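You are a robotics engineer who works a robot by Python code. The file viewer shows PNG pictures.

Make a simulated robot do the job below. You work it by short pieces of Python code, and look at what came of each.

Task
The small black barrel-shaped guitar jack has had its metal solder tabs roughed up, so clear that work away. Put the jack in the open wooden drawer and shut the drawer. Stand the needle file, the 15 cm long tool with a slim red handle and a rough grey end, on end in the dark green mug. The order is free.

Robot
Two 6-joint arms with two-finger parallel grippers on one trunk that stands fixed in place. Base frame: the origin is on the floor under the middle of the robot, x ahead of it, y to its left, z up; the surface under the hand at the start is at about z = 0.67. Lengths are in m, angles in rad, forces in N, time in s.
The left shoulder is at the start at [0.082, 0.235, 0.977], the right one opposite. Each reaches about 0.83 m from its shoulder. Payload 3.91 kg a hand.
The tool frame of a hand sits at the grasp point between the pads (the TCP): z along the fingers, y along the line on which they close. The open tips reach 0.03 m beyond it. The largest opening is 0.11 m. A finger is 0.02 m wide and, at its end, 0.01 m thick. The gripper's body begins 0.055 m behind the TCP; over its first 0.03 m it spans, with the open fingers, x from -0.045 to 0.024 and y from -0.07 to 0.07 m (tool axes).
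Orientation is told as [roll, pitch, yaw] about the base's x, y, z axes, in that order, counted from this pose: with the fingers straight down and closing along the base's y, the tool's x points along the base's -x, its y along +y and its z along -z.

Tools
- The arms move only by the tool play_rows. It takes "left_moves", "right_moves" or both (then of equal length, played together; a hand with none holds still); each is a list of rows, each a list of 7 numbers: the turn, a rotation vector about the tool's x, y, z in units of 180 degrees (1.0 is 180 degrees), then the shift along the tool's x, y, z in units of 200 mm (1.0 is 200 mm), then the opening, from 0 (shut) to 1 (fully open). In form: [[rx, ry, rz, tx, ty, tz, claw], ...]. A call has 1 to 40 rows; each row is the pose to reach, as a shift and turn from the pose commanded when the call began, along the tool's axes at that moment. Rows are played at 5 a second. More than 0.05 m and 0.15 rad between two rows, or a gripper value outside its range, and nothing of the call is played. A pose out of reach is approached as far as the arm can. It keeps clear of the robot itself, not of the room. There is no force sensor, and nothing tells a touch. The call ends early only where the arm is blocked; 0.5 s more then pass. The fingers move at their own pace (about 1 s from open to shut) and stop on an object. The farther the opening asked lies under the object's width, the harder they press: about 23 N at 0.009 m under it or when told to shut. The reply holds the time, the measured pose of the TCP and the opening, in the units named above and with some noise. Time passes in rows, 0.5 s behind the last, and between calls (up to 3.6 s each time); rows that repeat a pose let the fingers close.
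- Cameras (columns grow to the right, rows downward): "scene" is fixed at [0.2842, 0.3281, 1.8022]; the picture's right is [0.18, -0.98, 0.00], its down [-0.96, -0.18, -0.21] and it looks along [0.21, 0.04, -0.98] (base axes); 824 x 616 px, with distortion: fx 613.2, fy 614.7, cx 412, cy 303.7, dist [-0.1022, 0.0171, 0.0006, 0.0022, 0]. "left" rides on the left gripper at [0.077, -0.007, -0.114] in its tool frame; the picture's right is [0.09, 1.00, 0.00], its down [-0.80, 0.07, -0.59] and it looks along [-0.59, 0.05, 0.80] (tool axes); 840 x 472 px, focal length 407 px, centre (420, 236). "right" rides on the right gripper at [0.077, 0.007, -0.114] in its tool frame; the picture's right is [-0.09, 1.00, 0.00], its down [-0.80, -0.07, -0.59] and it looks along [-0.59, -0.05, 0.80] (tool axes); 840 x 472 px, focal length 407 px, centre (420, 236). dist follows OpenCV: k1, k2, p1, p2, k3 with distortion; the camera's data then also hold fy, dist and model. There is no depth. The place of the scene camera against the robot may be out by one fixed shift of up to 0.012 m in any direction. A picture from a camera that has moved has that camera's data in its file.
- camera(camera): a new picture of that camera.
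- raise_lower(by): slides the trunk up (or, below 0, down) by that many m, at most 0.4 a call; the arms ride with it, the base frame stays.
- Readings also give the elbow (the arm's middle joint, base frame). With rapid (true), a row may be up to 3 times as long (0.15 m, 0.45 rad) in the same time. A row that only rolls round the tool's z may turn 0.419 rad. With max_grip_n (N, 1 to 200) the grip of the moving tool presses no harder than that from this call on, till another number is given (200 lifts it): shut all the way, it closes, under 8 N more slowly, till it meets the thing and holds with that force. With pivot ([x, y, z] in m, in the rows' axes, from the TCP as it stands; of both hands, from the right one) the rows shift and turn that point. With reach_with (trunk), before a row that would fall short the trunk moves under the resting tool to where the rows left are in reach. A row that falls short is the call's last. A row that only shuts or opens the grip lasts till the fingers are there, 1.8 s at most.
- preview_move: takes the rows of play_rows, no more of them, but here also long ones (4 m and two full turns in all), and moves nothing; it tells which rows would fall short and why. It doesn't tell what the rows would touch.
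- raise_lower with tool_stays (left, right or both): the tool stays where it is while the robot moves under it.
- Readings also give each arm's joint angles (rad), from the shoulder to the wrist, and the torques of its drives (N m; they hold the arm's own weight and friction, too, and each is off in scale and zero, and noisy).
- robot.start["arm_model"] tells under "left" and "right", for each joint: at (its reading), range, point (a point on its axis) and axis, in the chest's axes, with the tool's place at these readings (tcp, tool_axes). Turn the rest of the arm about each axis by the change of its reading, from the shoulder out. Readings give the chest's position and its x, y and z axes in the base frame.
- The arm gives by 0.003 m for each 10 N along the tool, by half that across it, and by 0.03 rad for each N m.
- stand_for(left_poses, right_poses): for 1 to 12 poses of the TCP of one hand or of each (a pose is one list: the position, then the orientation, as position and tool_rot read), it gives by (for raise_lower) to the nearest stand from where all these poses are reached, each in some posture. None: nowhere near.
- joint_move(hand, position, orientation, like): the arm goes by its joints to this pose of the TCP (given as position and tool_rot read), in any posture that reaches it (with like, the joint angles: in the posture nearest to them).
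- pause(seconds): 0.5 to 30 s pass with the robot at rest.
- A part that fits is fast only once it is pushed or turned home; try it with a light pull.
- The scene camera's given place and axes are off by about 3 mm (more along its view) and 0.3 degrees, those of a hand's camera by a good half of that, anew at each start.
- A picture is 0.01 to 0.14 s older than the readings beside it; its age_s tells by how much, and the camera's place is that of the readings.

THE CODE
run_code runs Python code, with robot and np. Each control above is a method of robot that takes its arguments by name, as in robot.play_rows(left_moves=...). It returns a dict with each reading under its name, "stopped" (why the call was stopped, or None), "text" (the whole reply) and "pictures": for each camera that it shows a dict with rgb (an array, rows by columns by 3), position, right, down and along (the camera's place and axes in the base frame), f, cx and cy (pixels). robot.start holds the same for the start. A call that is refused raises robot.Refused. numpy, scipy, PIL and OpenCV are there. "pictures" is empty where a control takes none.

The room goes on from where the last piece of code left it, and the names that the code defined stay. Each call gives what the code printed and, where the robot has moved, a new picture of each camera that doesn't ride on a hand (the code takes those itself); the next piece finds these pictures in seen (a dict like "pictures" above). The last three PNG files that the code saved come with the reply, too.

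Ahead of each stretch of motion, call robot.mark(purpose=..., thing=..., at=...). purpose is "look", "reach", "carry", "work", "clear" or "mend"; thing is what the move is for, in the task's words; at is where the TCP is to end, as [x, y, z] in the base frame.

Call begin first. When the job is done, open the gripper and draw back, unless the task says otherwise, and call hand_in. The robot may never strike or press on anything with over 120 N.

Request:
begin()

```text
The code runs in /workdir/runs/start0.
t: 0.0
left_position: [0.3391, 0.3818, 0.9527]
left_tool_rot: [-0.001, 0.0, 0.0]
left_opening: 0.1099
left_joint angles: [0.154, 2.272, 0.0, 2.178, 2.248, -1.323, 0.504]
left_joint torques: [5.2, 10.05, -0.36, -4.29, 0.04, -0.04, 0.01]
left_elbow: [0.0791, 0.5016, 1.2056]
right_position: [0.5911, 0.1167, 1.0385]
right_tool_rot: [0.0, 0.001, -0.001]
right_opening: 0.11
right_joint angles: [2.061, -0.194, 0.0, 0.138, 0.48, -2.004, 0.646]
right_joint torques: [17.1, 9.78, 0.58, 4.72, 0.0, -0.07, 0.18]
right_elbow: [0.3647, -0.0419, 1.1265]
trunk travel left (down, up): [-0.472, 0.468]
chest position: [0.0043, 0.0019, 0.9766]
chest axes: [[1.0, 0.0004, -0.0036], [-0.0004, 1.0, -0.0026], [0.0036, 0.0026, 1.0]]
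at 0 s; pictures: scene
```

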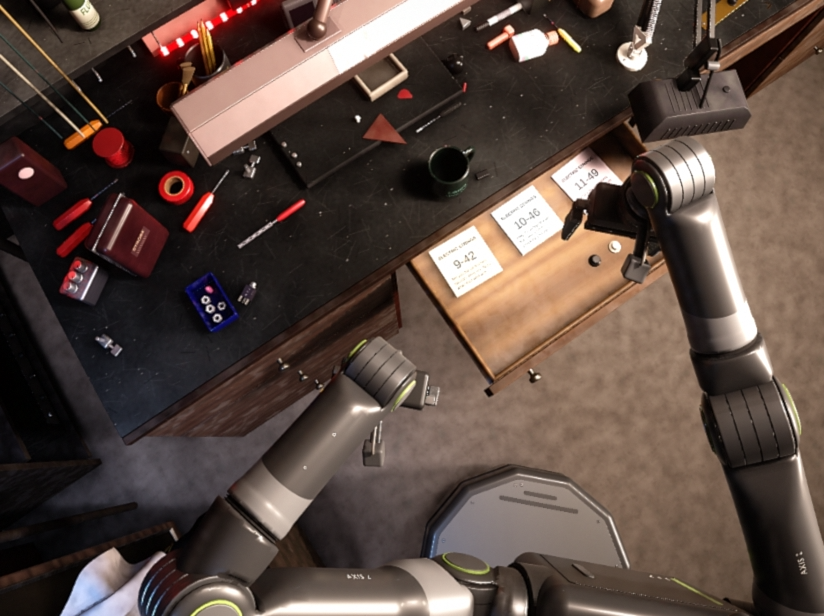

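```python
import cv2, os
from PIL import Image
print(robot.start.keys())
print({k:v for k,v in robot.start.items() if k not in ('pictures','text')})
s=robot.start['pictures']['scene']
print({k:v for k,v in s.items() if k!='rgb'})
L=robot.camera(camera='left'); R=robot.camera(camera='right')
print(L.keys())
l=L['pictures']['left']; r=R['pictures']['right']
print({k:v for k,v in l.items() if k!='rgb'})
print({k:v for k,v in r.items() if k!='rgb'})
Image.fromarray(l['rgb']).save('l0.png');Image.fromarray(r['rgb']).save('r0.png')
Image.fromarray(s['rgb']).resize((1648,1232),Image.LANCZOS).save('s0.png')
```

```text
dict_keys(['stopped', 'text', 't', 'left_position', 'left_tool_rot', 'left_opening', 'left_joint angles', 'left_joint torques', 'left_elbow', 'right_position', 'right_tool_rot', 'right_opening', 'right_joint angles', 'right_joint torques', 'right_elbow', 'trunk travel left (down, up)', 'chest position', 'chest axes', 'pictures', 'arm_model'])
{'stopped': None, 't': 0.0, 'left_position': [0.3391, 0.3818, 0.9527], 'left_tool_rot': [-0.001, 0.0, 0.0], 'left_opening': 0.1099, 'left_joint angles': [0.154, 2.272, 0.0, 2.178, 2.248, -1.323, 0.504], 'left_joint torques': [5.2, 10.05, -0.36, -4.29, 0.04, -0.04, 0.01], 'left_elbow': [0.0791, 0.5016, 1.2056], 'right_position': [0.5911, 0.1167, 1.0385], 'right_tool_rot': [0.0, 0.001, -0.001], 'right_opening': 0.11, 'right_joint angles': [2.061, -0.194, 0.0, 0.138, 0.48, -2.004, 0.646], 'right_joint torques': [17.1, 9.78, 0.58, 4.72, 0.0, -0.07, 0.18], 'right_elbow': [0.3647, -0.0419, 1.1265], 'trunk travel left (down, up)': [-0.472, 0.468], 'chest position': [0.0043, 0.0019, 0.9766], 'chest axes': [[1.0, 0.0004, -0.0036], [-0.0004, 1.0, -0.0026], [0.0036, 0.0026, 1.0]], 'arm_model': {'left': {'at': [0.15429, 2.2719, 0.0, 2.17852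, 2.24868, -1.32383, 0.50475], 'range': [[-1.15192, 2.96706], [-0.40143, 2.56563], [0.0, 0.0], [0.03491, 2.51327], [-2.86234, 2.86234], [-2.00713, 2.00713], [-3.00197, 3.00197]], 'point': [[0.0765, 0.1625, 0.0009], [0.0791, 0.2324, 0.0013], [0.0718, 0.3126, 0.0687], [0.0746, 0.4989, 0.229], [0.1637, 0.4676, 0.2188], [0.3313, 0.3754, 0.1712], [0.3317, 0.3757, 0.1162]], 'axis': [[0.0009, -0.9683, -0.2499], [0.9876, -0.0384, 0.1523], [0.0, 0.0, 0.0], [0.141, 0.6444, -0.7516], [-0.8503, 0.4676, 0.2414], [-0.4834, -0.8754, -0.0068], [-0.0061, -0.0045, 1.0]], 'slides': [False, False, False, False, False, False, False], 'tcp': [0.3325, 0.3763, -0.0188], 'tool_axes': [[-1.0, -0.0003, -0.0061], [-0.0003, 1.0, 0.0045], [0.0061, 0.0045, -1.0]]}, 'right': {'at': [2.06193, -0.19303, 0.0, 0.13858, 0.48084, -2.00329, 0.64595], 'range': [[-1.15192, 2.96706], [-0.40143, 2.56563], [0.0, 0.0], [0.03491, 2.51327], [-2.86234, 2.86234], [-2.00713, 2.00713], [-3.00197, 3.00197]], 'point': [[0.0765, -0.1675, 0.0], [0.0916, -0.2313, 0.0246], [0.1752, -0.1767, 0.0573], [0.3606, -0.045, 0.1505], [0.4392, 0.0027, 0.174], [0.5817, 0.1101, 0.258], [0.582, 0.1103, 0.203]], 'axis': [[-0.0009, -0.9696, 0.2449], [0.4747, -0.2159, -0.8533], [0.0, 0.0, 0.0], [0.3764, -0.8265, 0.4186], [0.7224, 0.5447, 0.4259], [0.602, -0.7985, 0.0001], [0.006, 0.0044, -1.0]], 'slides': [False, False, False, False, False, False, False], 'tcp': [0.5828, 0.1109, 0.068], 'tool_axes': [[-1.0, 0.0, -0.006], [0.0, 1.0, 0.0044], [0.006, 0.0044, -1.0]]}}}
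{'position': array([0.2842, 0.3281, 1.8022]), 'right': array([ 0.1845, -0.9828,  0.    ]), 'down': array([-0.9602, -0.1802, -0.2136]), 'along': array([ 0.2099,  0.0394, -0.9769]), 'f': 613.2, 'cx': 412.0, 'cy': 303.7, 'fy': 614.7, 'dist': array([-0.1022,  0.0171,  0.0006,  0.0022,  0.    ]), 'model': 'radial', 'age_s': 0.071}
dict_keys(['stopped', 'text', 'taken', 'pictures'])
{'position': array([0.2628, 0.3757, 1.0665]), 'right': array([-8.860e-02,  9.961e-01, -6.000e-04]), 'down': array([0.801 , 0.0715, 0.5945]), 'along': array([ 0.5922,  0.0522, -0.8041]), 'f': 406.7, 'cx': 420.0, 'cy': 236.0, 'age_s': 0.019}
{'position': array([0.5128, 0.1243, 1.1543]), 'right': array([ 0.0869,  0.9963, -0.0011]), 'down': array([ 0.8014, -0.0693,  0.5941]), 'along': array([ 0.5919, -0.0525, -0.8043]), 'f': 406.7, 'cx': 420.0, 'cy': 236.0, 'age_s': 0.045}
at 0 s; pictures: l0.png, r0.png, s0.png
```

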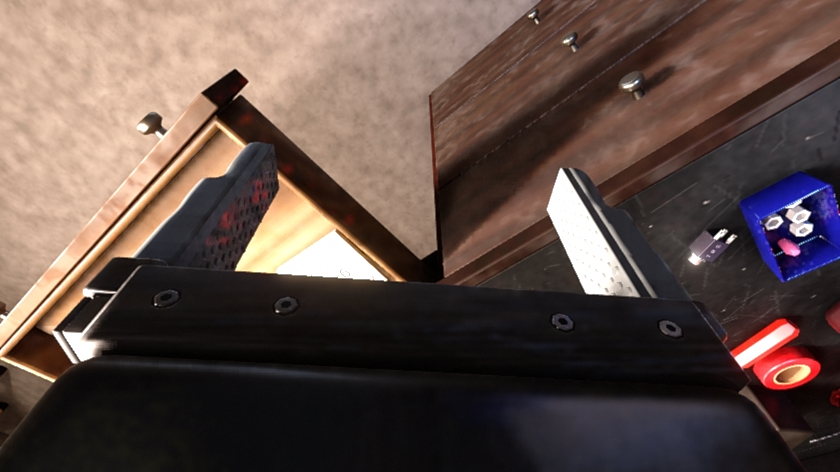

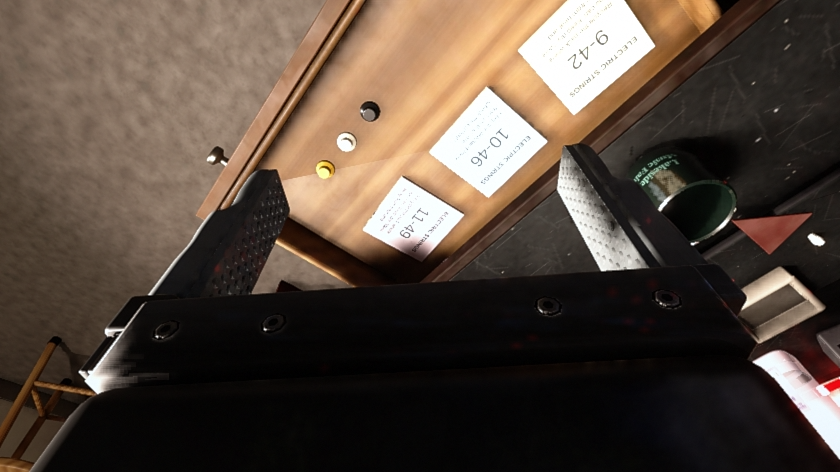

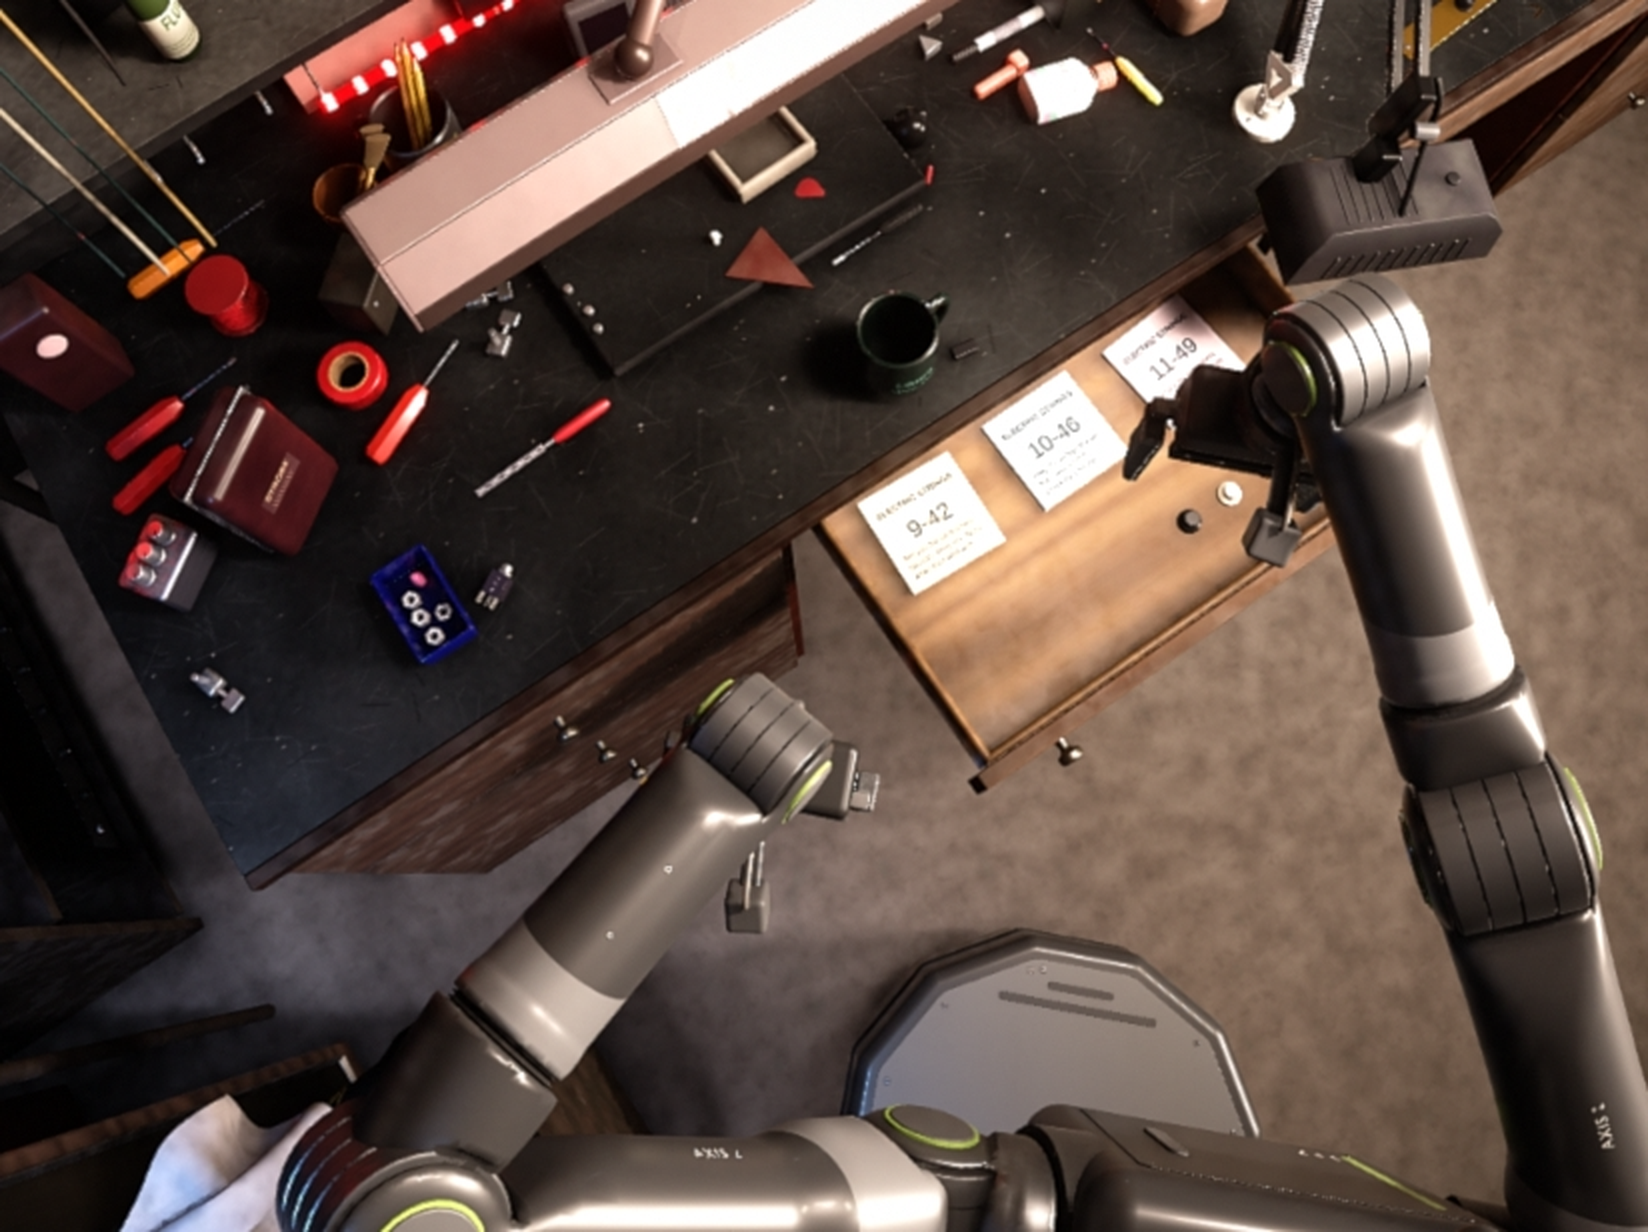

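```python
from scipy.spatial.transform import Rotation as Rot
def ray(c,u,v):
    K=np.array([[c['f'],0,c['cx']],[0,c.get('fy',c['f']),c['cy']],[0,0,1.]])
    if 'dist' in c:
        p=cv2.undistortPoints(np.array([[[u,v]]],float),K,np.array(c['dist'],float))[0,0]
    else: p=[(u-c['cx'])/c['f'],(v-c['cy'])/c['f']]
    d=p[0]*np.array(c['right'])+p[1]*np.array(c['down'])+np.array(c['along'])
    return np.array(c['position']),d/np.linalg.norm(d)
def atz(c,u,v,z):
    o,d=ray(c,u,v); return o+d*(z-o[2])/d[2]
def proj(c,P):
    q=np.array(P,float)-c['position']; x=q@c['right']/(q@c['along']); y=q@c['down']/(q@c['along'])
    if 'dist' in c:
        k1,k2,p1,p2,k3=c['dist']; r2=x*x+y*y; m=1+k1*r2+k2*r2*r2+k3*r2**3
        x,y=x*m+2*p1*x*y+p2*(r2+2*x*x), y*m+p1*(r2+2*y*y)+2*p2*x*y
    return np.array([c['cx']+c['f']*x,c['cy']+c.get('fy',c['f'])*y])
def tri(*obs):
    A=np.zeros((3,3));b=np.zeros(3);rs=[]
    for c,u,v in obs:
        o,d=ray(c,u,v);M=np.eye(3)-np.outer(d,d);A+=M;b+=M@o;rs.append((o,M))
    P=np.linalg.solve(A,b)
    return P,[round(float(np.linalg.norm(M@(P-o))),4) for o,M in rs]
def crop(c,x0,y0,x1,y1,k,name,gamma=1.0,grid=True,pts=()):
    im=c['rgb'][y0:y1,x0:x1]
    im=(255*(im/255.)**gamma).astype(np.uint8)
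    im=cv2.resize(im,None,fx=k,fy=k,interpolation=cv2.INTER_CUBIC).copy()
    if grid:
        st=10 if k>=6 else (20 if k>=3 else 50)
        for x in range((x0//st+1)*st,x1,st):
            X=int((x-x0+.5)*k); cv2.line(im,(X,0),(X,8),(0,255,255),1); cv2.putText(im,str(x),(X-12,20),0,0.4,(0,255,255),1)
        for y in range((y0//st+1)*st,y1,st):
            Y=int((y-y0+.5)*k); cv2.line(im,(0,Y),(8,Y),(0,255,255),1); cv2.putText(im,str(y),(10,Y+4),0,0.4,(0,255,255),1)
    for p in pts:
        cv2.circle(im,(int((p[0]-x0+.5)*k),int((p[1]-y0+.5)*k)),3,(0,255,0),-1)
    Image.fromarray(im).save(name)
s0,l0,r0=s,l,r
crop(s0,170,180,320,340,7,'a.png',0.6)
crop(l0,660,160,840,400,5,'b.png',0.7)
crop(s0,400,100,530,220,8,'c.png',0.5)
```

```text
at 0 s; pictures: a.png, b.png, c.png
```

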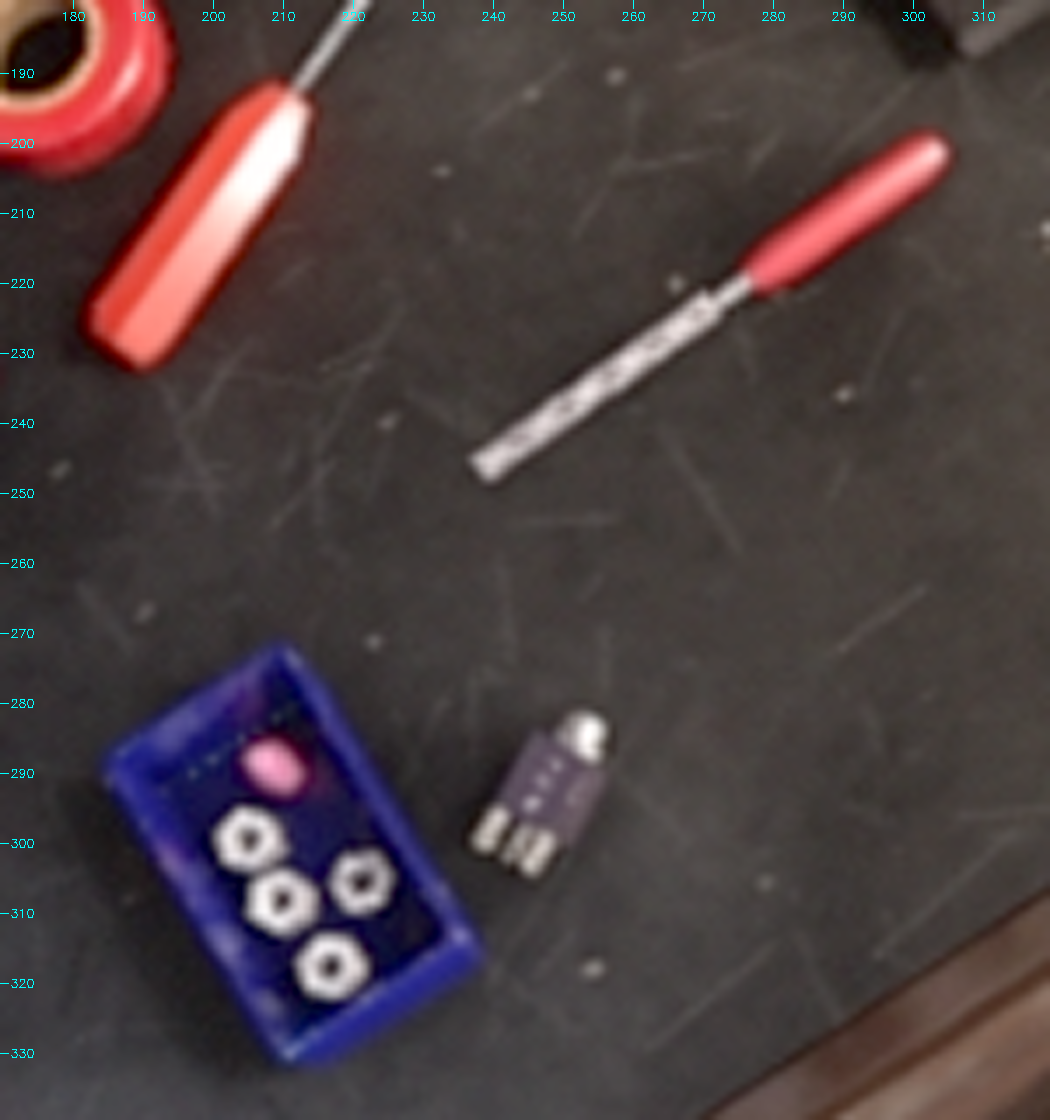

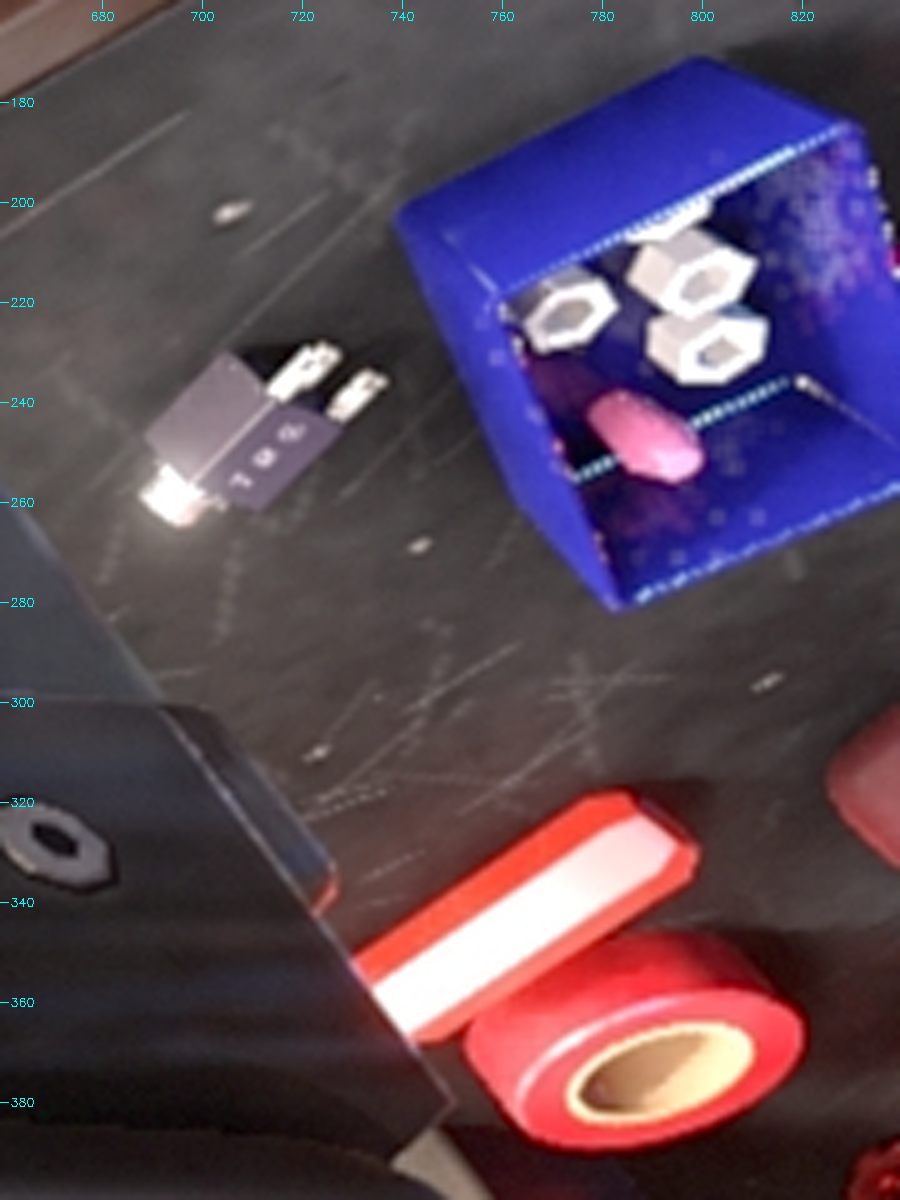

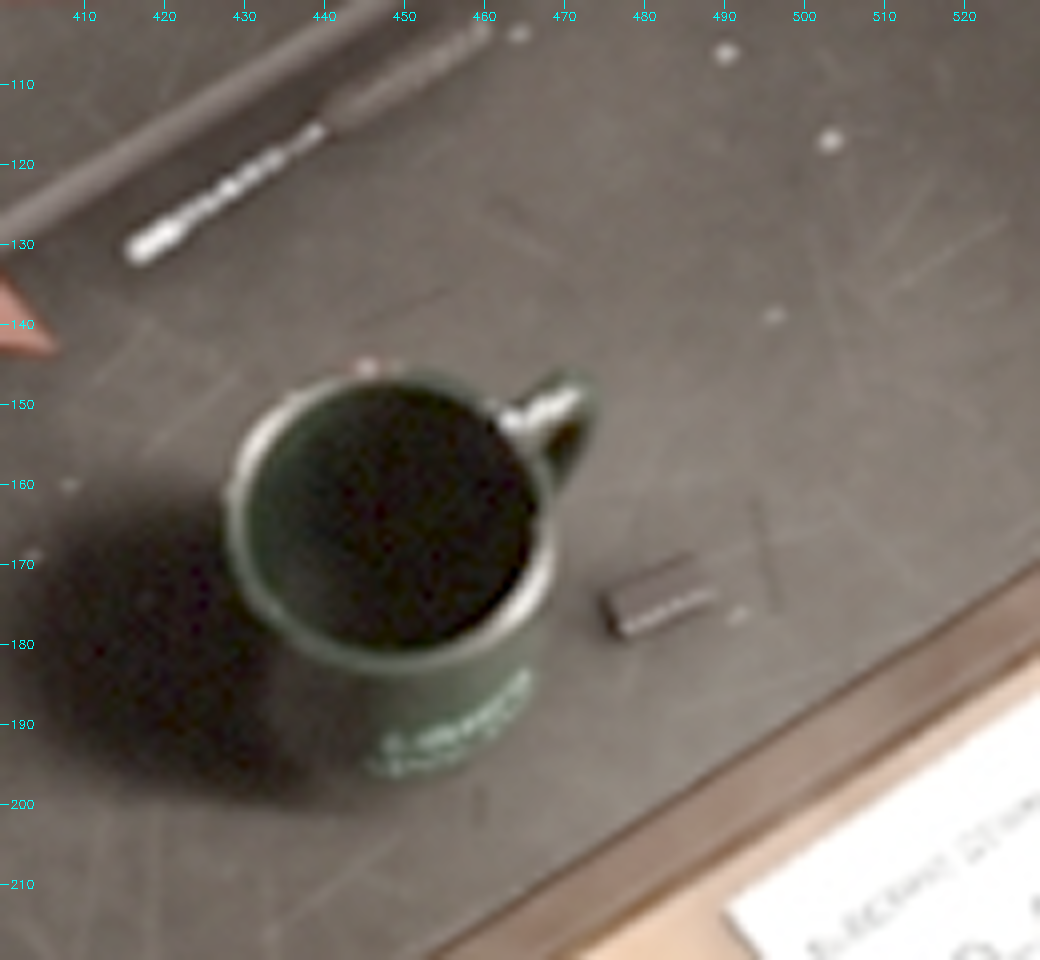

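```python
np.set_printoptions(precision=4,suppress=True)
print('speck',tri((s0,254.3,318),(l0,705.5,202)))
print('speck2',tri((s0,223,271.3),(l0,743.5,268.5)))
print('speck3',tri((s0,224.7,240),(l0,723,310)))
print('speck4',tri((s0,190.2,266.8),(l0,813,296)))
print('nut',tri((s0,221.3,305.3),(l0,774,222.5)))
print('nut',tri((s0,209.8,308.3),(l0,801,216.5)))
print('nut',tri((s0,205,299.4),(l0,803,230)))
print('jack nose',tri((s0,253.3,284.5),(l0,694,259)))
print('jack tab',tri((s0,238.7,300.7),(l0,735,234.5)))
print('jack tab',tri((s0,245.3,303.7),(l0,725,229.5)))
print('tape',tri((s0,175,186),(l0,791.5,374.5)))
crop(r0,600,120,840,360,4,'a.png',0.6)
crop(s0,390,200,680,410,4,'b.png',0.8)
crop(r0,180,0,720,300,2,'c.png',0.8)
```

```text
speck (array([0.4288, 0.6365, 0.7653]), [0.0034, 0.0034])
speck2 (array([0.5   , 0.7131, 0.7638]), [0.004, 0.004])
speck3 (array([0.5578, 0.725 , 0.7631]), [0.0033, 0.0033])
speck4 (array([0.4932, 0.7553, 0.8014]), [0.0008, 0.0008])
nut (array([0.4375, 0.6954, 0.7771]), [0.0039, 0.0039])
nut (array([0.4286, 0.7133, 0.7785]), [0.0036, 0.0036])
nut (array([0.4428, 0.7264, 0.7766]), [0.0034, 0.0034])
jack nose (array([0.4854, 0.6505, 0.7727]), [0.0034, 0.0034])
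jack tab (array([0.4511, 0.6666, 0.7792]), [0.0037, 0.0037])
jack tab (array([0.4474, 0.6545, 0.7793]), [0.0045, 0.0045])
tape (array([0.6346, 0.8359, 0.7835]), [0.0048, 0.0048])
at 0 s; pictures: a.png, b.png, c.png
```

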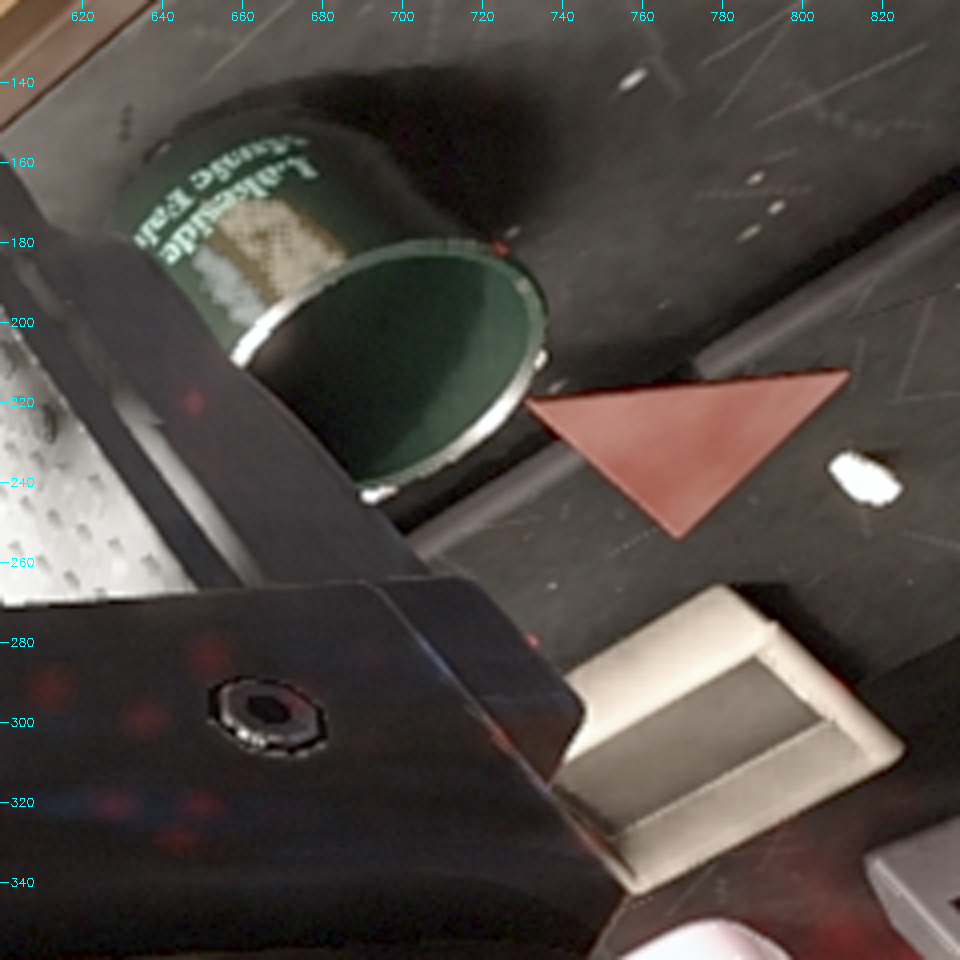

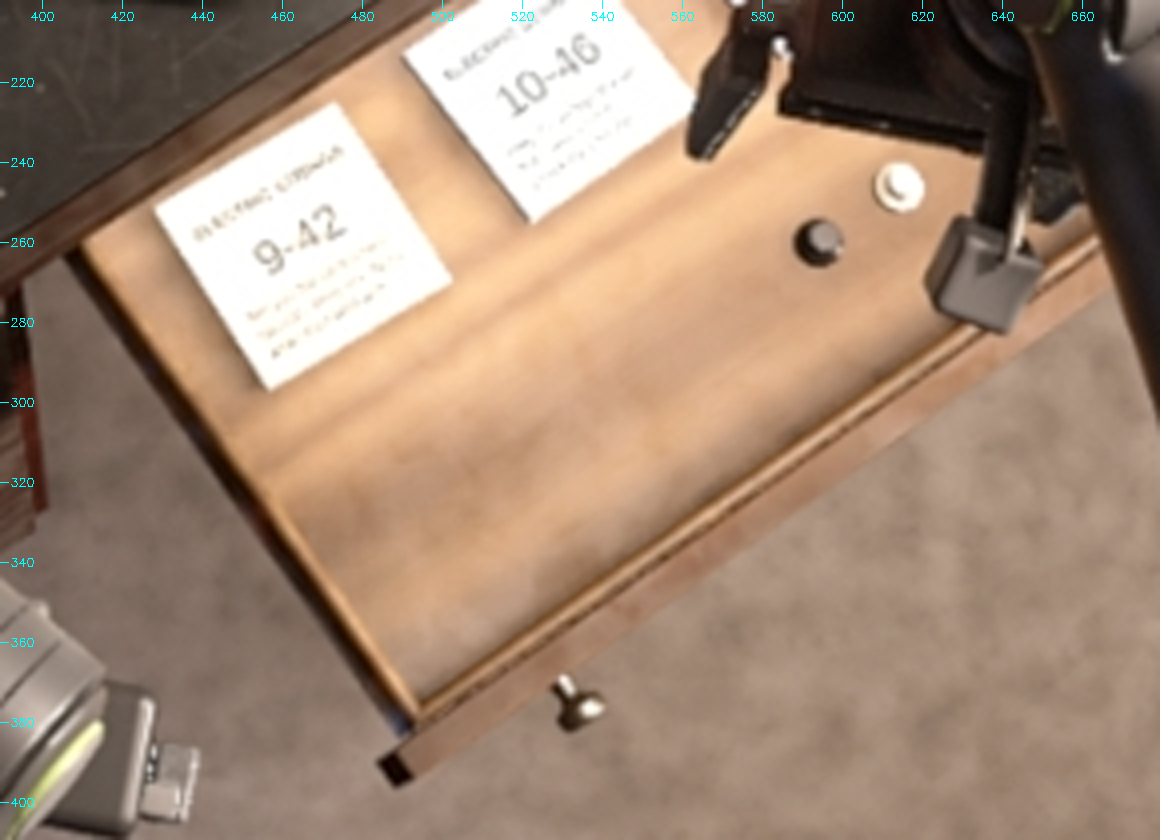

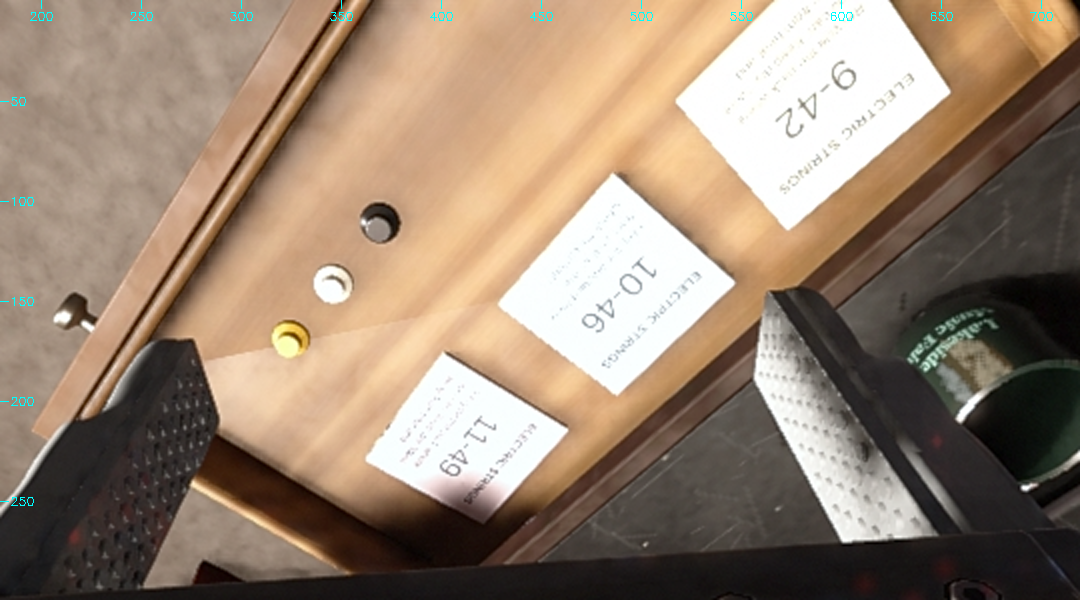

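```python
crop(l0,120,50,300,170,6,'a.png',0.7)
SR=[((473.3,225),(573.5,114)),((428,251),(654,45)),((502.6,270),(517.5,50)),((522,255.3),(486,86.5)),((490.3,213),(547,141.5)),((595.5,259),(369.5,112.5)),((614.7,245.5),(346,142))]
for a,b in SR: print(tri((s0,*a),(r0,*b)))
crop(s0,330,40,480,220,6,'b.png',0.6)
crop(l0,260,60,480,300,4,'c.png',0.7)
```

```text
(array([0.6943, 0.2862, 0.6923]), [0.0008, 0.0008])
(array([0.6278, 0.3619, 0.6896]), [0.0012, 0.0012])
(array([0.6179, 0.2177, 0.6928]), [0.0004, 0.0004])
(array([0.654 , 0.1854, 0.6898]), [0.0002, 0.0002])
(array([0.724 , 0.2581, 0.695 ]), [0.0003, 0.0003])
(array([0.6542, 0.0595, 0.743 ]), [0.0003, 0.0003])
(array([0.6872, 0.027 , 0.7378]), [0.0016, 0.0016])
at 0 s; pictures: a.png, b.png, c.png
```

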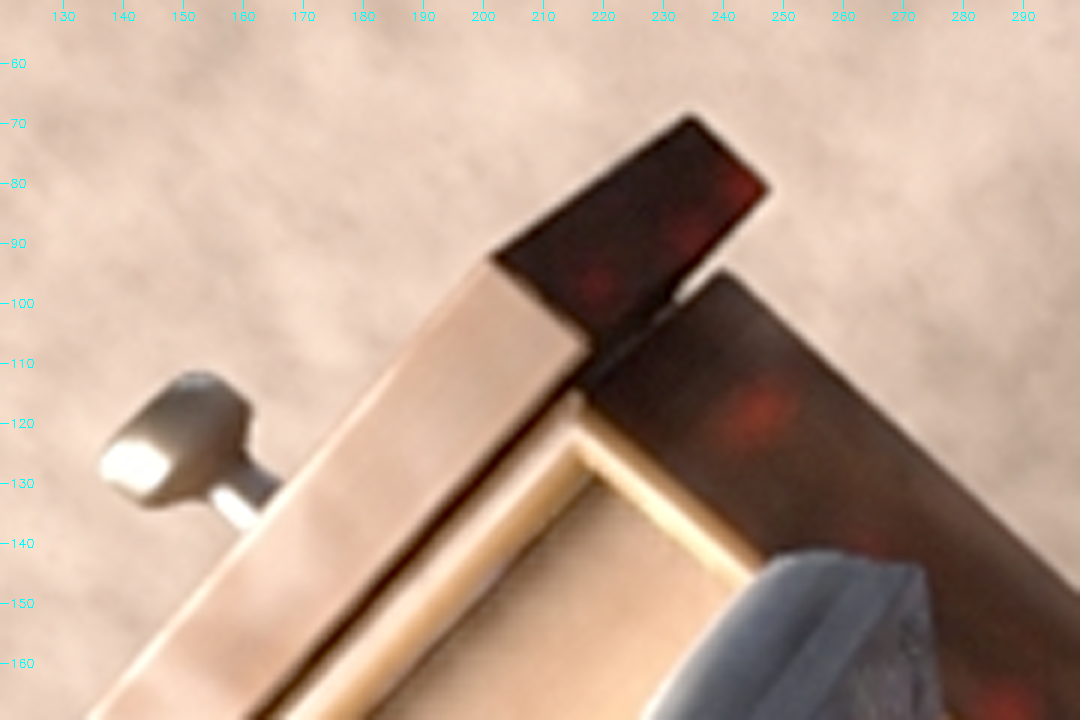

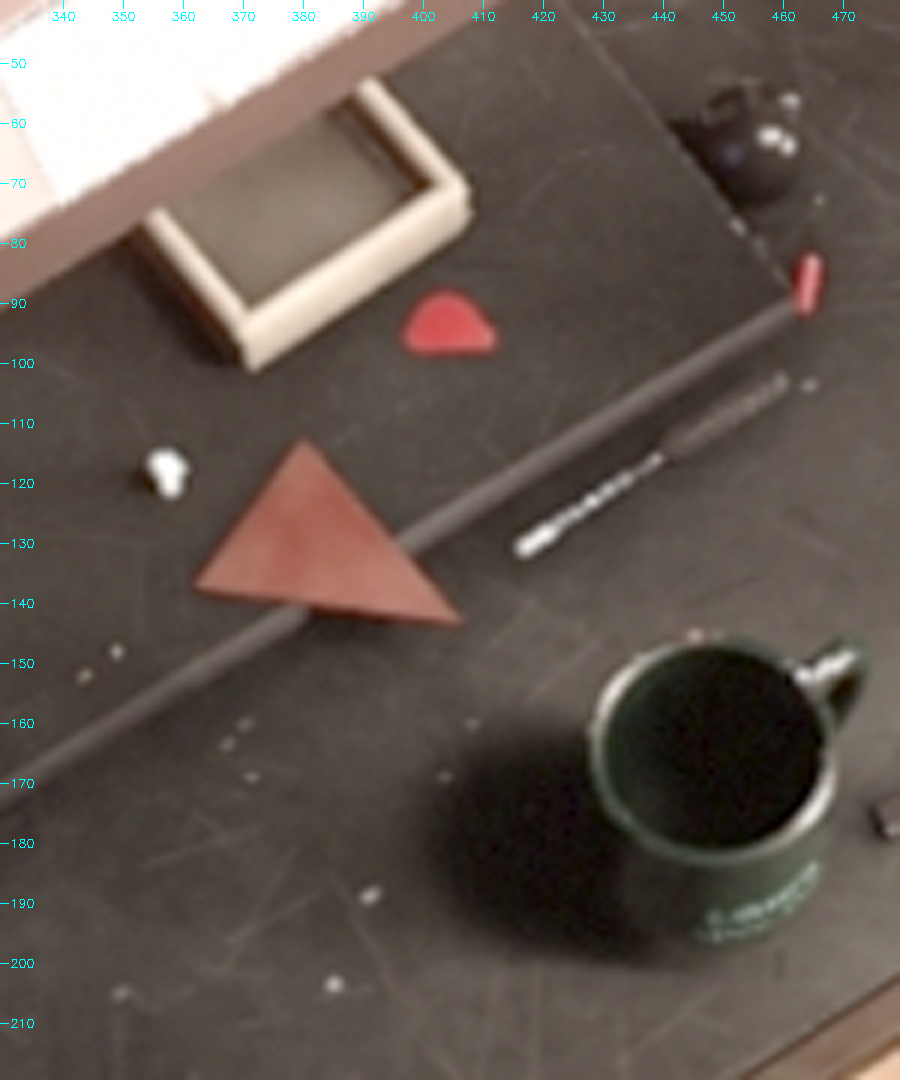

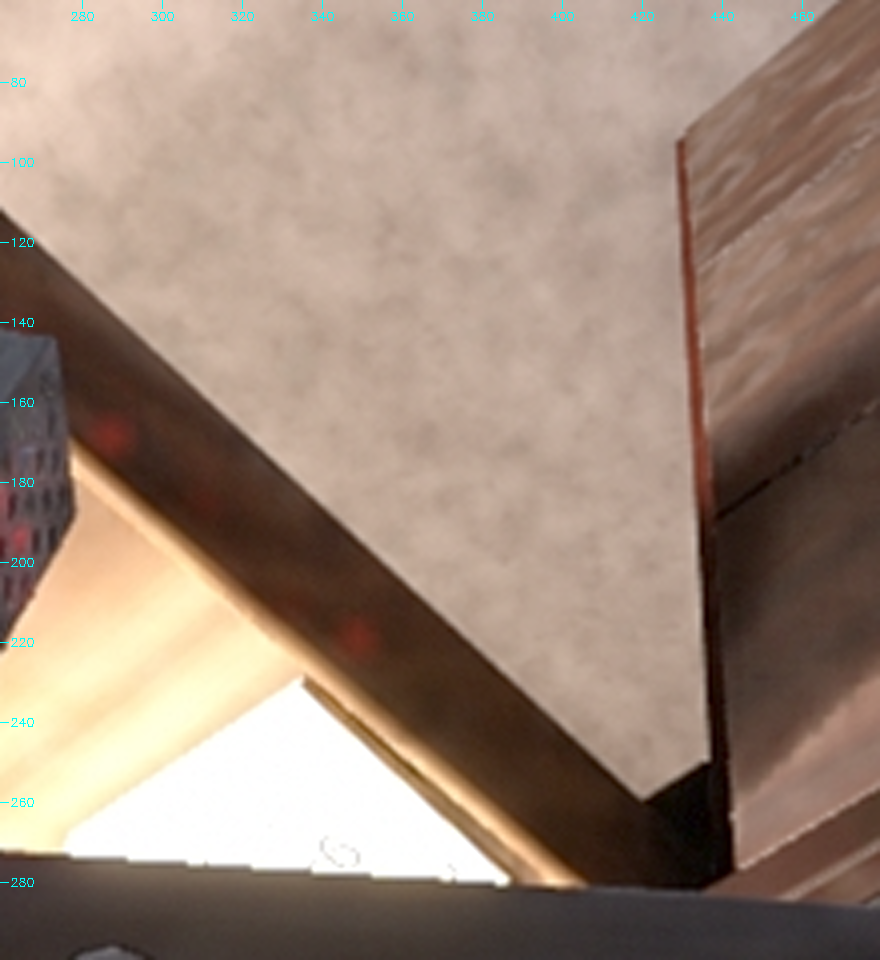

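```python
from scipy.optimize import least_squares
cams={'s0':s0,'l0':l0,'r0':r0}
# name: (plane group, obs)
PT={
'sp1':('b',[('s0',254.3,318),('l0',705.5,202)]),
'sp2':('b',[('s0',223,271.3),('l0',743.5,268.5)]),
'sp3':('b',[('s0',224.7,240),('l0',723,310)]),
'n1':(None,[('s0',221.3,305.3),('l0',774,222.5)]),
'n2':(None,[('s0',209.8,308.3),('l0',801,216.5)]),
'n3':(None,[('s0',205,299.4),('l0',803,230)]),
'tape':(None,[('s0',175,186),('l0',791.5,374.5)]),
'knobL':(None,[('s0',534.5,377),('l0',149,122.5)]),
'fbo':(None,[('s0',488.5,396),('l0',234.5,68.5)]),
'fbi':(None,[('s0',483.5,390),('l0',248,80.5)]),
'fto':(None,[('s0',493,393.3),('l0',201.5,92.5)]),
'fti':(None,[('s0',489,386.7),('l0',217.5,107)]),
'p0':('p',[('s0',457,297),('l0',335,229.5)]),
'p1':('p',[('s0',473.3,225),('r0',573.5,114)]),
'p2':('p',[('s0',428,251),('r0',654,45)]),
'p3':('p',[('s0',502.6,270),('r0',517.5,50)]),
'p4':('p',[('s0',522,255.3),('r0',486,86.5)]),
'p5':('p',[('s0',490.3,213),('r0',547,141.5)]),
't1':(None,[('s0',361.5,137.3),('r0',811.5,212)]),
't2':(None,[('s0',380,112.5),('r0',769,254.3)]),
't3':(None,[('s0',406.5,143.5),('r0',731,219.5)]),
'sp5':('b',[('s0',391.3,188.7),('r0',757.5,139.3)]),
'sp6':('b',[('s0',371.3,169),('r0',788.5,164)]),
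'sp7':('b',[('s0',367.3,163.5),('r0',793.5,171.3)]),
'sp8':('b',[('s0',370.3,160),('r0',787,177.7)]),
}
def adj(c,p):
    Rm=Rot.from_rotvec(p[3:6]).as_matrix(); d=dict(c)
    d['position']=np.array(c['position'])+p[:3]
    for k in('right','down','along'): d[k]=Rm@np.array(c[k])
    return d
def bundle(cams,PT):
    names=list(cams); pn=list(PT)
    P0=np.array([tri(*[(cams[c],u,v) for c,u,v in PT[n][1]])[0] for n in pn])
    def unpack(x):
        cs={n:adj(cams[n],x[6*i:6*i+6]) for i,n in enumerate(names)}
        k=6*len(names); return cs,x[k:k+2],x[k+2:].reshape(-1,3)
    def res(x):
        cs,zz,P=unpack(x); r=[]
        for i,n in enumerate(names):
            sp,sr=((0.007,0.005) if n[0]=='s' else (0.002,0.005))
            r+=list(x[6*i:6*i+3]/sp)+list(x[6*i+3:6*i+6]/sr)
        for j,n in enumerate(pn):
            for c,u,v in PT[n][1]: r+=list((proj(cs[c],P[j])-[u,v])/0.6)
            if PT[n][0]=='b': r.append((P[j][2]-zz[0])/0.0005)
            if PT[n][0]=='p': r.append((P[j][2]-zz[1])/0.001)
        return np.array(r)
    x0=np.r_[np.zeros(6*len(names)),0.76,0.69,P0.ravel()]
    o=least_squares(res,x0,loss='soft_l1')
    cs,zz,P=unpack(o.x)
    cov=np.linalg.pinv(o.jac.T@o.jac);k=6*len(names)
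    print('cost',o.cost,'z',zz,'sd',np.sqrt(np.diag(cov))[k:k+2])
    for i,n in enumerate(names): print(n,o.x[6*i:6*i+6])
    return cs,zz,dict(zip(pn,P))
cs,zz,PP=bundle(cams,PT)
for n in PP: print(n,PP[n])
S=cs['s0']; ZB=zz[0]
print('file tip',atz(S,238.3,246.5,ZB+.002),'handle start',atz(S,277,219.5,ZB+.005),'end',atz(S,304.7,200,ZB+.005))
print('jack',atz(S,254.3,282,ZB+.008),atz(S,248,293,ZB+.008),atz(S,242,303,ZB+.008))
print('mug',tri((S,448.5,164),(cs['r0'],696,211.5)))
print('edge',atz(S,122,439,ZB),atz(S,400,256,ZB),atz(S,625,110,ZB))
```

```text
cost 5.8650968155933905 z [0.7602 0.6761] sd [0.0041 0.0052]
s0 [-0.0022  0.0035  0.0033  0.0012  0.0007  0.0019]
l0 [ 0.0004 -0.0005  0.0003 -0.0024 -0.0022  0.0005]
r0 [-0.0003  0.0002 -0.0006  0.0006  0.0017 -0.0025]
sp1 [0.4297 0.6419 0.7602]
sp2 [0.5008 0.7186 0.7602]
sp3 [0.5591 0.7299 0.7602]
n1 [0.4381 0.7017 0.7723]
n2 [0.4294 0.72   0.7733]
n3 [0.4437 0.733  0.7716]
tape [0.6355 0.842  0.7812]
knobL [0.4262 0.1354 0.7006]
fbo [0.3811 0.2077 0.6626]
fbi [0.3907 0.2191 0.6639]
fto [0.3806 0.2088 0.7369]
fti [0.3921 0.2181 0.7348]
p0 [0.5521 0.2985 0.6759]
p1 [0.6989 0.2914 0.6761]
p2 [0.6295 0.3682 0.6762]
p3 [0.621  0.2212 0.676 ]
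p4 [0.6571 0.1876 0.6759]
p5 [0.7308 0.263  0.6762]
t1 [0.7883 0.5233 0.7849]
t2 [0.8431 0.4997 0.7872]
t3 [0.7905 0.44   0.7854]
sp5 [0.7094 0.4528 0.7602]
sp6 [0.7411 0.4967 0.7602]
sp7 [0.7506 0.506  0.7602]
sp8 [0.7581 0.5023 0.7602]
file tip [0.5503 0.702  0.7622] handle start [0.6118 0.6439 0.7652] end [0.6573 0.6028 0.7652]
jack [0.4907 0.6553 0.7682] [0.4693 0.6615 0.7682] [0.4499 0.6677 0.7682]
mug (array([0.7371, 0.3567, 0.842 ]), [0.0011, 0.0011])
edge [0.1804 0.8208 0.7602] [0.5867 0.4126 0.7602] [0.9542 0.0457 0.7602]
at 0 s; pictures: none, as the robot has not moved
```

```python
Lc=cs['l0']
print('tray bottom corners',atz(Lc,738.5,203,ZB),atz(Lc,799,171,ZB),atz(Lc,763,258,ZB))
print('tray top',tri((S,235.5,314),(Lc,759.5,219)),tri((S,210,271.5),(Lc,783,281.5)),tri((S,210.5,330.5),(Lc,831,184)))
print('jack bottom side',atz(Lc,705,230,ZB),atz(Lc,688.5,247,ZB))
for z in (0.772,0.775,0.778): print(z,'top',atz(Lc,713.5,239.5,z),atz(Lc,697,256.5,z),atz(Lc,728.5,244,z),atz(Lc,712,261.5,z))
for z in (0.95,1.0,1.05,1.1,1.15,1.2,1.25): print('lamp',z,atz(S,211,165,z),atz(S,171,108,z),atz(S,470,3,z))
R0=np.diag([-1.,1,-1])
def Rrpy(r): return Rot.from_euler('xyz',r).as_matrix()@R0
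def rpyR(R): return Rot.from_matrix(R@R0.T).as_euler('xyz')
AM=robot.start['arm_model']['left']
CH=np.array(robot.start['chest position']); CA=np.array(robot.start['chest axes']).T
JI=[0,1,3,4,5,6]
def fk(q,ch=None,am=AM):
    ch=CH if ch is None else ch
    Rm=np.eye(3);t=np.zeros(3);pts=[]
    for i in range(7):
        p=np.array(am['point'][i]);pts.append(ch+CA@(Rm@p+t))
        if i==2: continue
        a=np.array(am['axis'][i]);a=a/np.linalg.norm(a)
        Ri=Rot.from_rotvec(a*(q[i]-am['at'][i])).as_matrix()
        t=t+Rm@(p-Ri@p);Rm=Rm@Ri
    return ch+CA@(Rm@np.array(am['tcp'])+t),CA@Rm@np.array(am['tool_axes']).T,pts
lo=np.array(AM['range'])[JI,0];hi=np.array(AM['range'])[JI,1]
def ik(P,R,q0,ch=None):
    def full(x):
        q=np.zeros(7);q[JI]=x;return q
    def res(x):
        p,Rr,_=fk(full(x),ch);return np.r_[p-P,0.2*Rot.from_matrix(Rr@R.T).as_rotvec()]
    o=least_squares(res,np.clip(np.array(q0)[JI],lo+1e-3,hi-1e-3),bounds=(lo,hi))
    return full(o.x),np.linalg.norm(o.fun)
q0=np.array(robot.start['left_joint angles'])
print(fk(q0)[:2])
print(fk(np.array(robot.start['right_joint angles']),am=robot.start['arm_model']['right'])[:2])
```

```text
tray bottom corners [0.4282 0.6714 0.7602] [0.3936 0.7043 0.7602] [0.4861 0.7299 0.7602]
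tray top (array([0.4251, 0.667 , 0.7909]), [0.0005, 0.0005]) (array([0.49  , 0.7305, 0.7896]), [0.0003, 0.0003]) (array([0.3892, 0.7025, 0.791 ]), [0.0005, 0.0005])
jack bottom side [0.459  0.6568 0.7602] [0.4796 0.6512 0.7602]
0.772 top [0.461 0.659 0.772] [0.4814 0.6539 0.772 ] [0.4646 0.6752 0.772 ] [0.486 0.671 0.772]
0.775 top [0.459  0.6561 0.775 ] [0.4792 0.6511 0.775 ] [0.4626 0.6722 0.775 ] [0.4837 0.668  0.775 ]
0.778 top [0.4569 0.6532 0.778 ] [0.477  0.6483 0.778 ] [0.4605 0.6691 0.778 ] [0.4815 0.665  0.778 ]
lamp 0.95 [0.621  0.7109 0.95  ] [0.7051 0.8023 0.95  ] [0.9794 0.3685 0.95  ]
lamp 1.0 [0.6011 0.6887 1.    ] [0.6804 0.7748 1.    ] [0.9386 0.3664 1.    ]
lamp 1.05 [0.5813 0.6665 1.05  ] [0.6557 0.7473 1.05  ] [0.8979 0.3642 1.05  ]
lamp 1.1 [0.5615 0.6444 1.1   ] [0.6309 0.7198 1.1   ] [0.8571 0.3621 1.1   ]
lamp 1.15 [0.5417 0.6222 1.15  ] [0.6062 0.6923 1.15  ] [0.8164 0.3599 1.15  ]
lamp 1.2 [0.5219 0.6    1.2   ] [0.5815 0.6648 1.2   ] [0.7756 0.3578 1.2   ]
lamp 1.25 [0.5021 0.5779 1.25  ] [0.5567 0.6373 1.25  ] [0.7348 0.3556 1.25  ]
(array([0.3369, 0.3784, 0.9557]), array([[-1.    , -0.0002,  0.0036],
       [-0.0003,  1.    ,  0.0021],
       [-0.0036,  0.0021, -1.    ]]))
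(array([0.5871, 0.1132, 1.0414]), array([[-1.    , -0.0003,  0.0007],
       [-0.0004,  1.    ,  0.0001],
       [-0.0007,  0.0001, -1.    ]]))
at 0 s; pictures: none, as the robot has not moved
```

```python
from scipy.interpolate import CubicSpline, PchipInterpolator
from scipy.spatial.transform import Slerp, RotationSpline
D=np.pi/180
cmd={'P':np.array([0.3391,0.3818,0.9527]),'R':Rrpy([0,0,0]),'o':1.0}
state={'last':robot.start}
def path(wps,vmax=0.04,wmax=0.12,start=None,ramp=2.5,nmin=2,ramp_end=None):
    """wps: list of (P,R,open). Smooth path through them, eased at both ends."""
    st=start or (cmd['P'],cmd['R'],cmd['o'])
    W=[st]+list(wps)
    Ps=np.array([w[0] for w in W],float);Rs=Rot.from_matrix(np.array([w[1] for w in W]));os_=np.array([w[2] for w in W],float)
    seg=np.maximum(np.linalg.norm(np.diff(Ps,axis=0),axis=1)/vmax,(Rs[:-1].inv()*Rs[1:]).magnitude()/wmax)
    u=np.r_[0,np.cumsum(np.maximum(seg,1e-3))]
    fp=PchipInterpolator(u,Ps);fo=PchipInterpolator(u,os_)
    rel=(Rs[0].inv()*Rs).as_rotvec();fr=PchipInterpolator(u,rel)
    uu=np.linspace(0,u[-1],600);PPs=fp(uu);RR=Rs[0]*Rot.from_rotvec(fr(uu))
    ds=np.maximum(np.linalg.norm(np.diff(PPs,axis=0),axis=1)/vmax,(RR[:-1].inv()*RR[1:]).magnitude()/wmax)
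    sl=np.r_[0,np.cumsum(ds+1e-9)];Ltot=sl[-1]
    re=ramp if ramp_end is None else ramp_end
    n=max(nmin,int(np.ceil(Ltot+(ramp+re)/2)))
    tt=np.linspace(0,n,n*50+1);v=np.minimum(1,np.minimum(tt/ramp,(n-tt)/re));c=np.cumsum(v);c=(c-c[0])/(c[-1]-c[0])
    ui=np.interp(c[50::50]*Ltot,sl,uu)
    return [(fp(x),(Rs[0]*Rot.from_rotvec(fr(x))).as_matrix(),float(np.clip(fo(x),0,1))) for x in ui]
def rows(ps):
    return [list(map(float,np.r_[Rot.from_matrix(cmd['R'].T@R).as_rotvec()/np.pi,cmd['R'].T@(P-cmd['P'])/0.2,o])) for P,R,o in ps]
def show(r):
    for k in('t','stopped','left_position','left_tool_rot','left_opening','left_joint angles','left_joint torques','left_elbow','chest position'): print(k,r.get(k))
def play(ps,**kw):
    r=robot.play_rows(left_moves=rows(ps),**kw);state['last']=r
    cmd['P'],cmd['R'],cmd['o']=np.array(ps[-1][0]),ps[-1][1],ps[-1][2]
    show(r);print('cmd',cmd['P'],rpyR(cmd['R']),'err',np.array(r['left_position'])-cmd['P']);return r
def check(ps,q=None,ch=None,every=1):
    q=np.array(state['last']['left_joint angles']) if q is None else q
    ch=np.array(state['last']['chest position']) if ch is None else ch
    for i,(P,R,o) in enumerate(ps):
        q,e=ik(P,R,q,ch);pts=fk(q,ch)[2]
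        if i%every==0 or i==len(ps)-1 or e>1e-3: print(i,P.round(3),'q',q[JI].round(2),'e%.4f'%e,'el',pts[3].round(2),'wr',pts[5].round(2))
    return q
def snap(c='left'): return robot.camera(camera=c)['pictures'][c]
RJ=Rrpy([0,0,-14*D])
p1=path([(np.array([0.471,0.662,0.84]),RJ,0.30)])
q=check(p1)
print(robot.preview_move(left_moves=rows(p1))['text'])
```

```text
0 [0.342 0.389 0.95 ] q [ 0.14  2.24  2.15  2.21 -1.34  0.49] e0.0000 el [0.08 0.51 1.19] wr [0.34 0.39 1.14]
1 [0.352 0.408 0.942] q [ 0.12  2.16  2.1   2.15 -1.39  0.45] e0.0000 el [0.09 0.52 1.17] wr [0.35 0.41 1.13]
2 [0.366 0.44  0.929] q [ 0.08  2.09  2.02  2.08 -1.42  0.35] e0.0000 el [0.09 0.54 1.15] wr [0.37 0.44 1.12]
3 [0.382 0.473 0.916] q [-0.02  2.09  1.91  2.06 -1.39  0.21] e0.0000 el [0.1  0.54 1.15] wr [0.38 0.47 1.11]
4 [0.397 0.506 0.903] q [-0.17  2.15  1.79  2.11 -1.29  0.04] e0.0000 el [0.12 0.53 1.16] wr [0.4  0.51 1.09]
5 [0.413 0.539 0.89 ] q [-0.34  2.22  1.65  2.21 -1.19 -0.16] e0.0000 el [0.14 0.52 1.18] wr [0.41 0.54 1.08]
6 [0.428 0.572 0.876] q [-0.53  2.3   1.49  2.37 -1.12 -0.37] e0.0000 el [0.17 0.5  1.18] wr [0.43 0.57 1.07]
7 [0.444 0.605 0.863] q [-0.72  2.37  1.31  2.55 -1.08 -0.6 ] e0.0000 el [0.21 0.49 1.17] wr [0.44 0.6  1.05]
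8 [0.459 0.636 0.851] q [-0.92  2.44  1.12  2.76 -1.1  -0.8 ] e0.0000 el [0.24 0.48 1.16] wr [0.46 0.64 1.04]
9 [0.468 0.656 0.843] q [-1.04  2.47  0.99  2.86 -1.12 -0.91] e0.0029 el [0.26 0.48 1.14] wr [0.47 0.65 1.03]
10 [0.471 0.662 0.84 ] q [-1.05  2.47  0.98  2.86 -1.1  -0.92] e0.0071 el [0.26 0.48 1.14] wr [0.47 0.65 1.03]
left hand would fall short: row 11 (row 11: joint 4 at its end (1 is at the shoulder); short by 0.009 m and 0.0 rad; another posture of the arm reaches the last pose; with reach_with the robot looks for a place from which the rows are in reach)
at 0 s; pictures: scene
```

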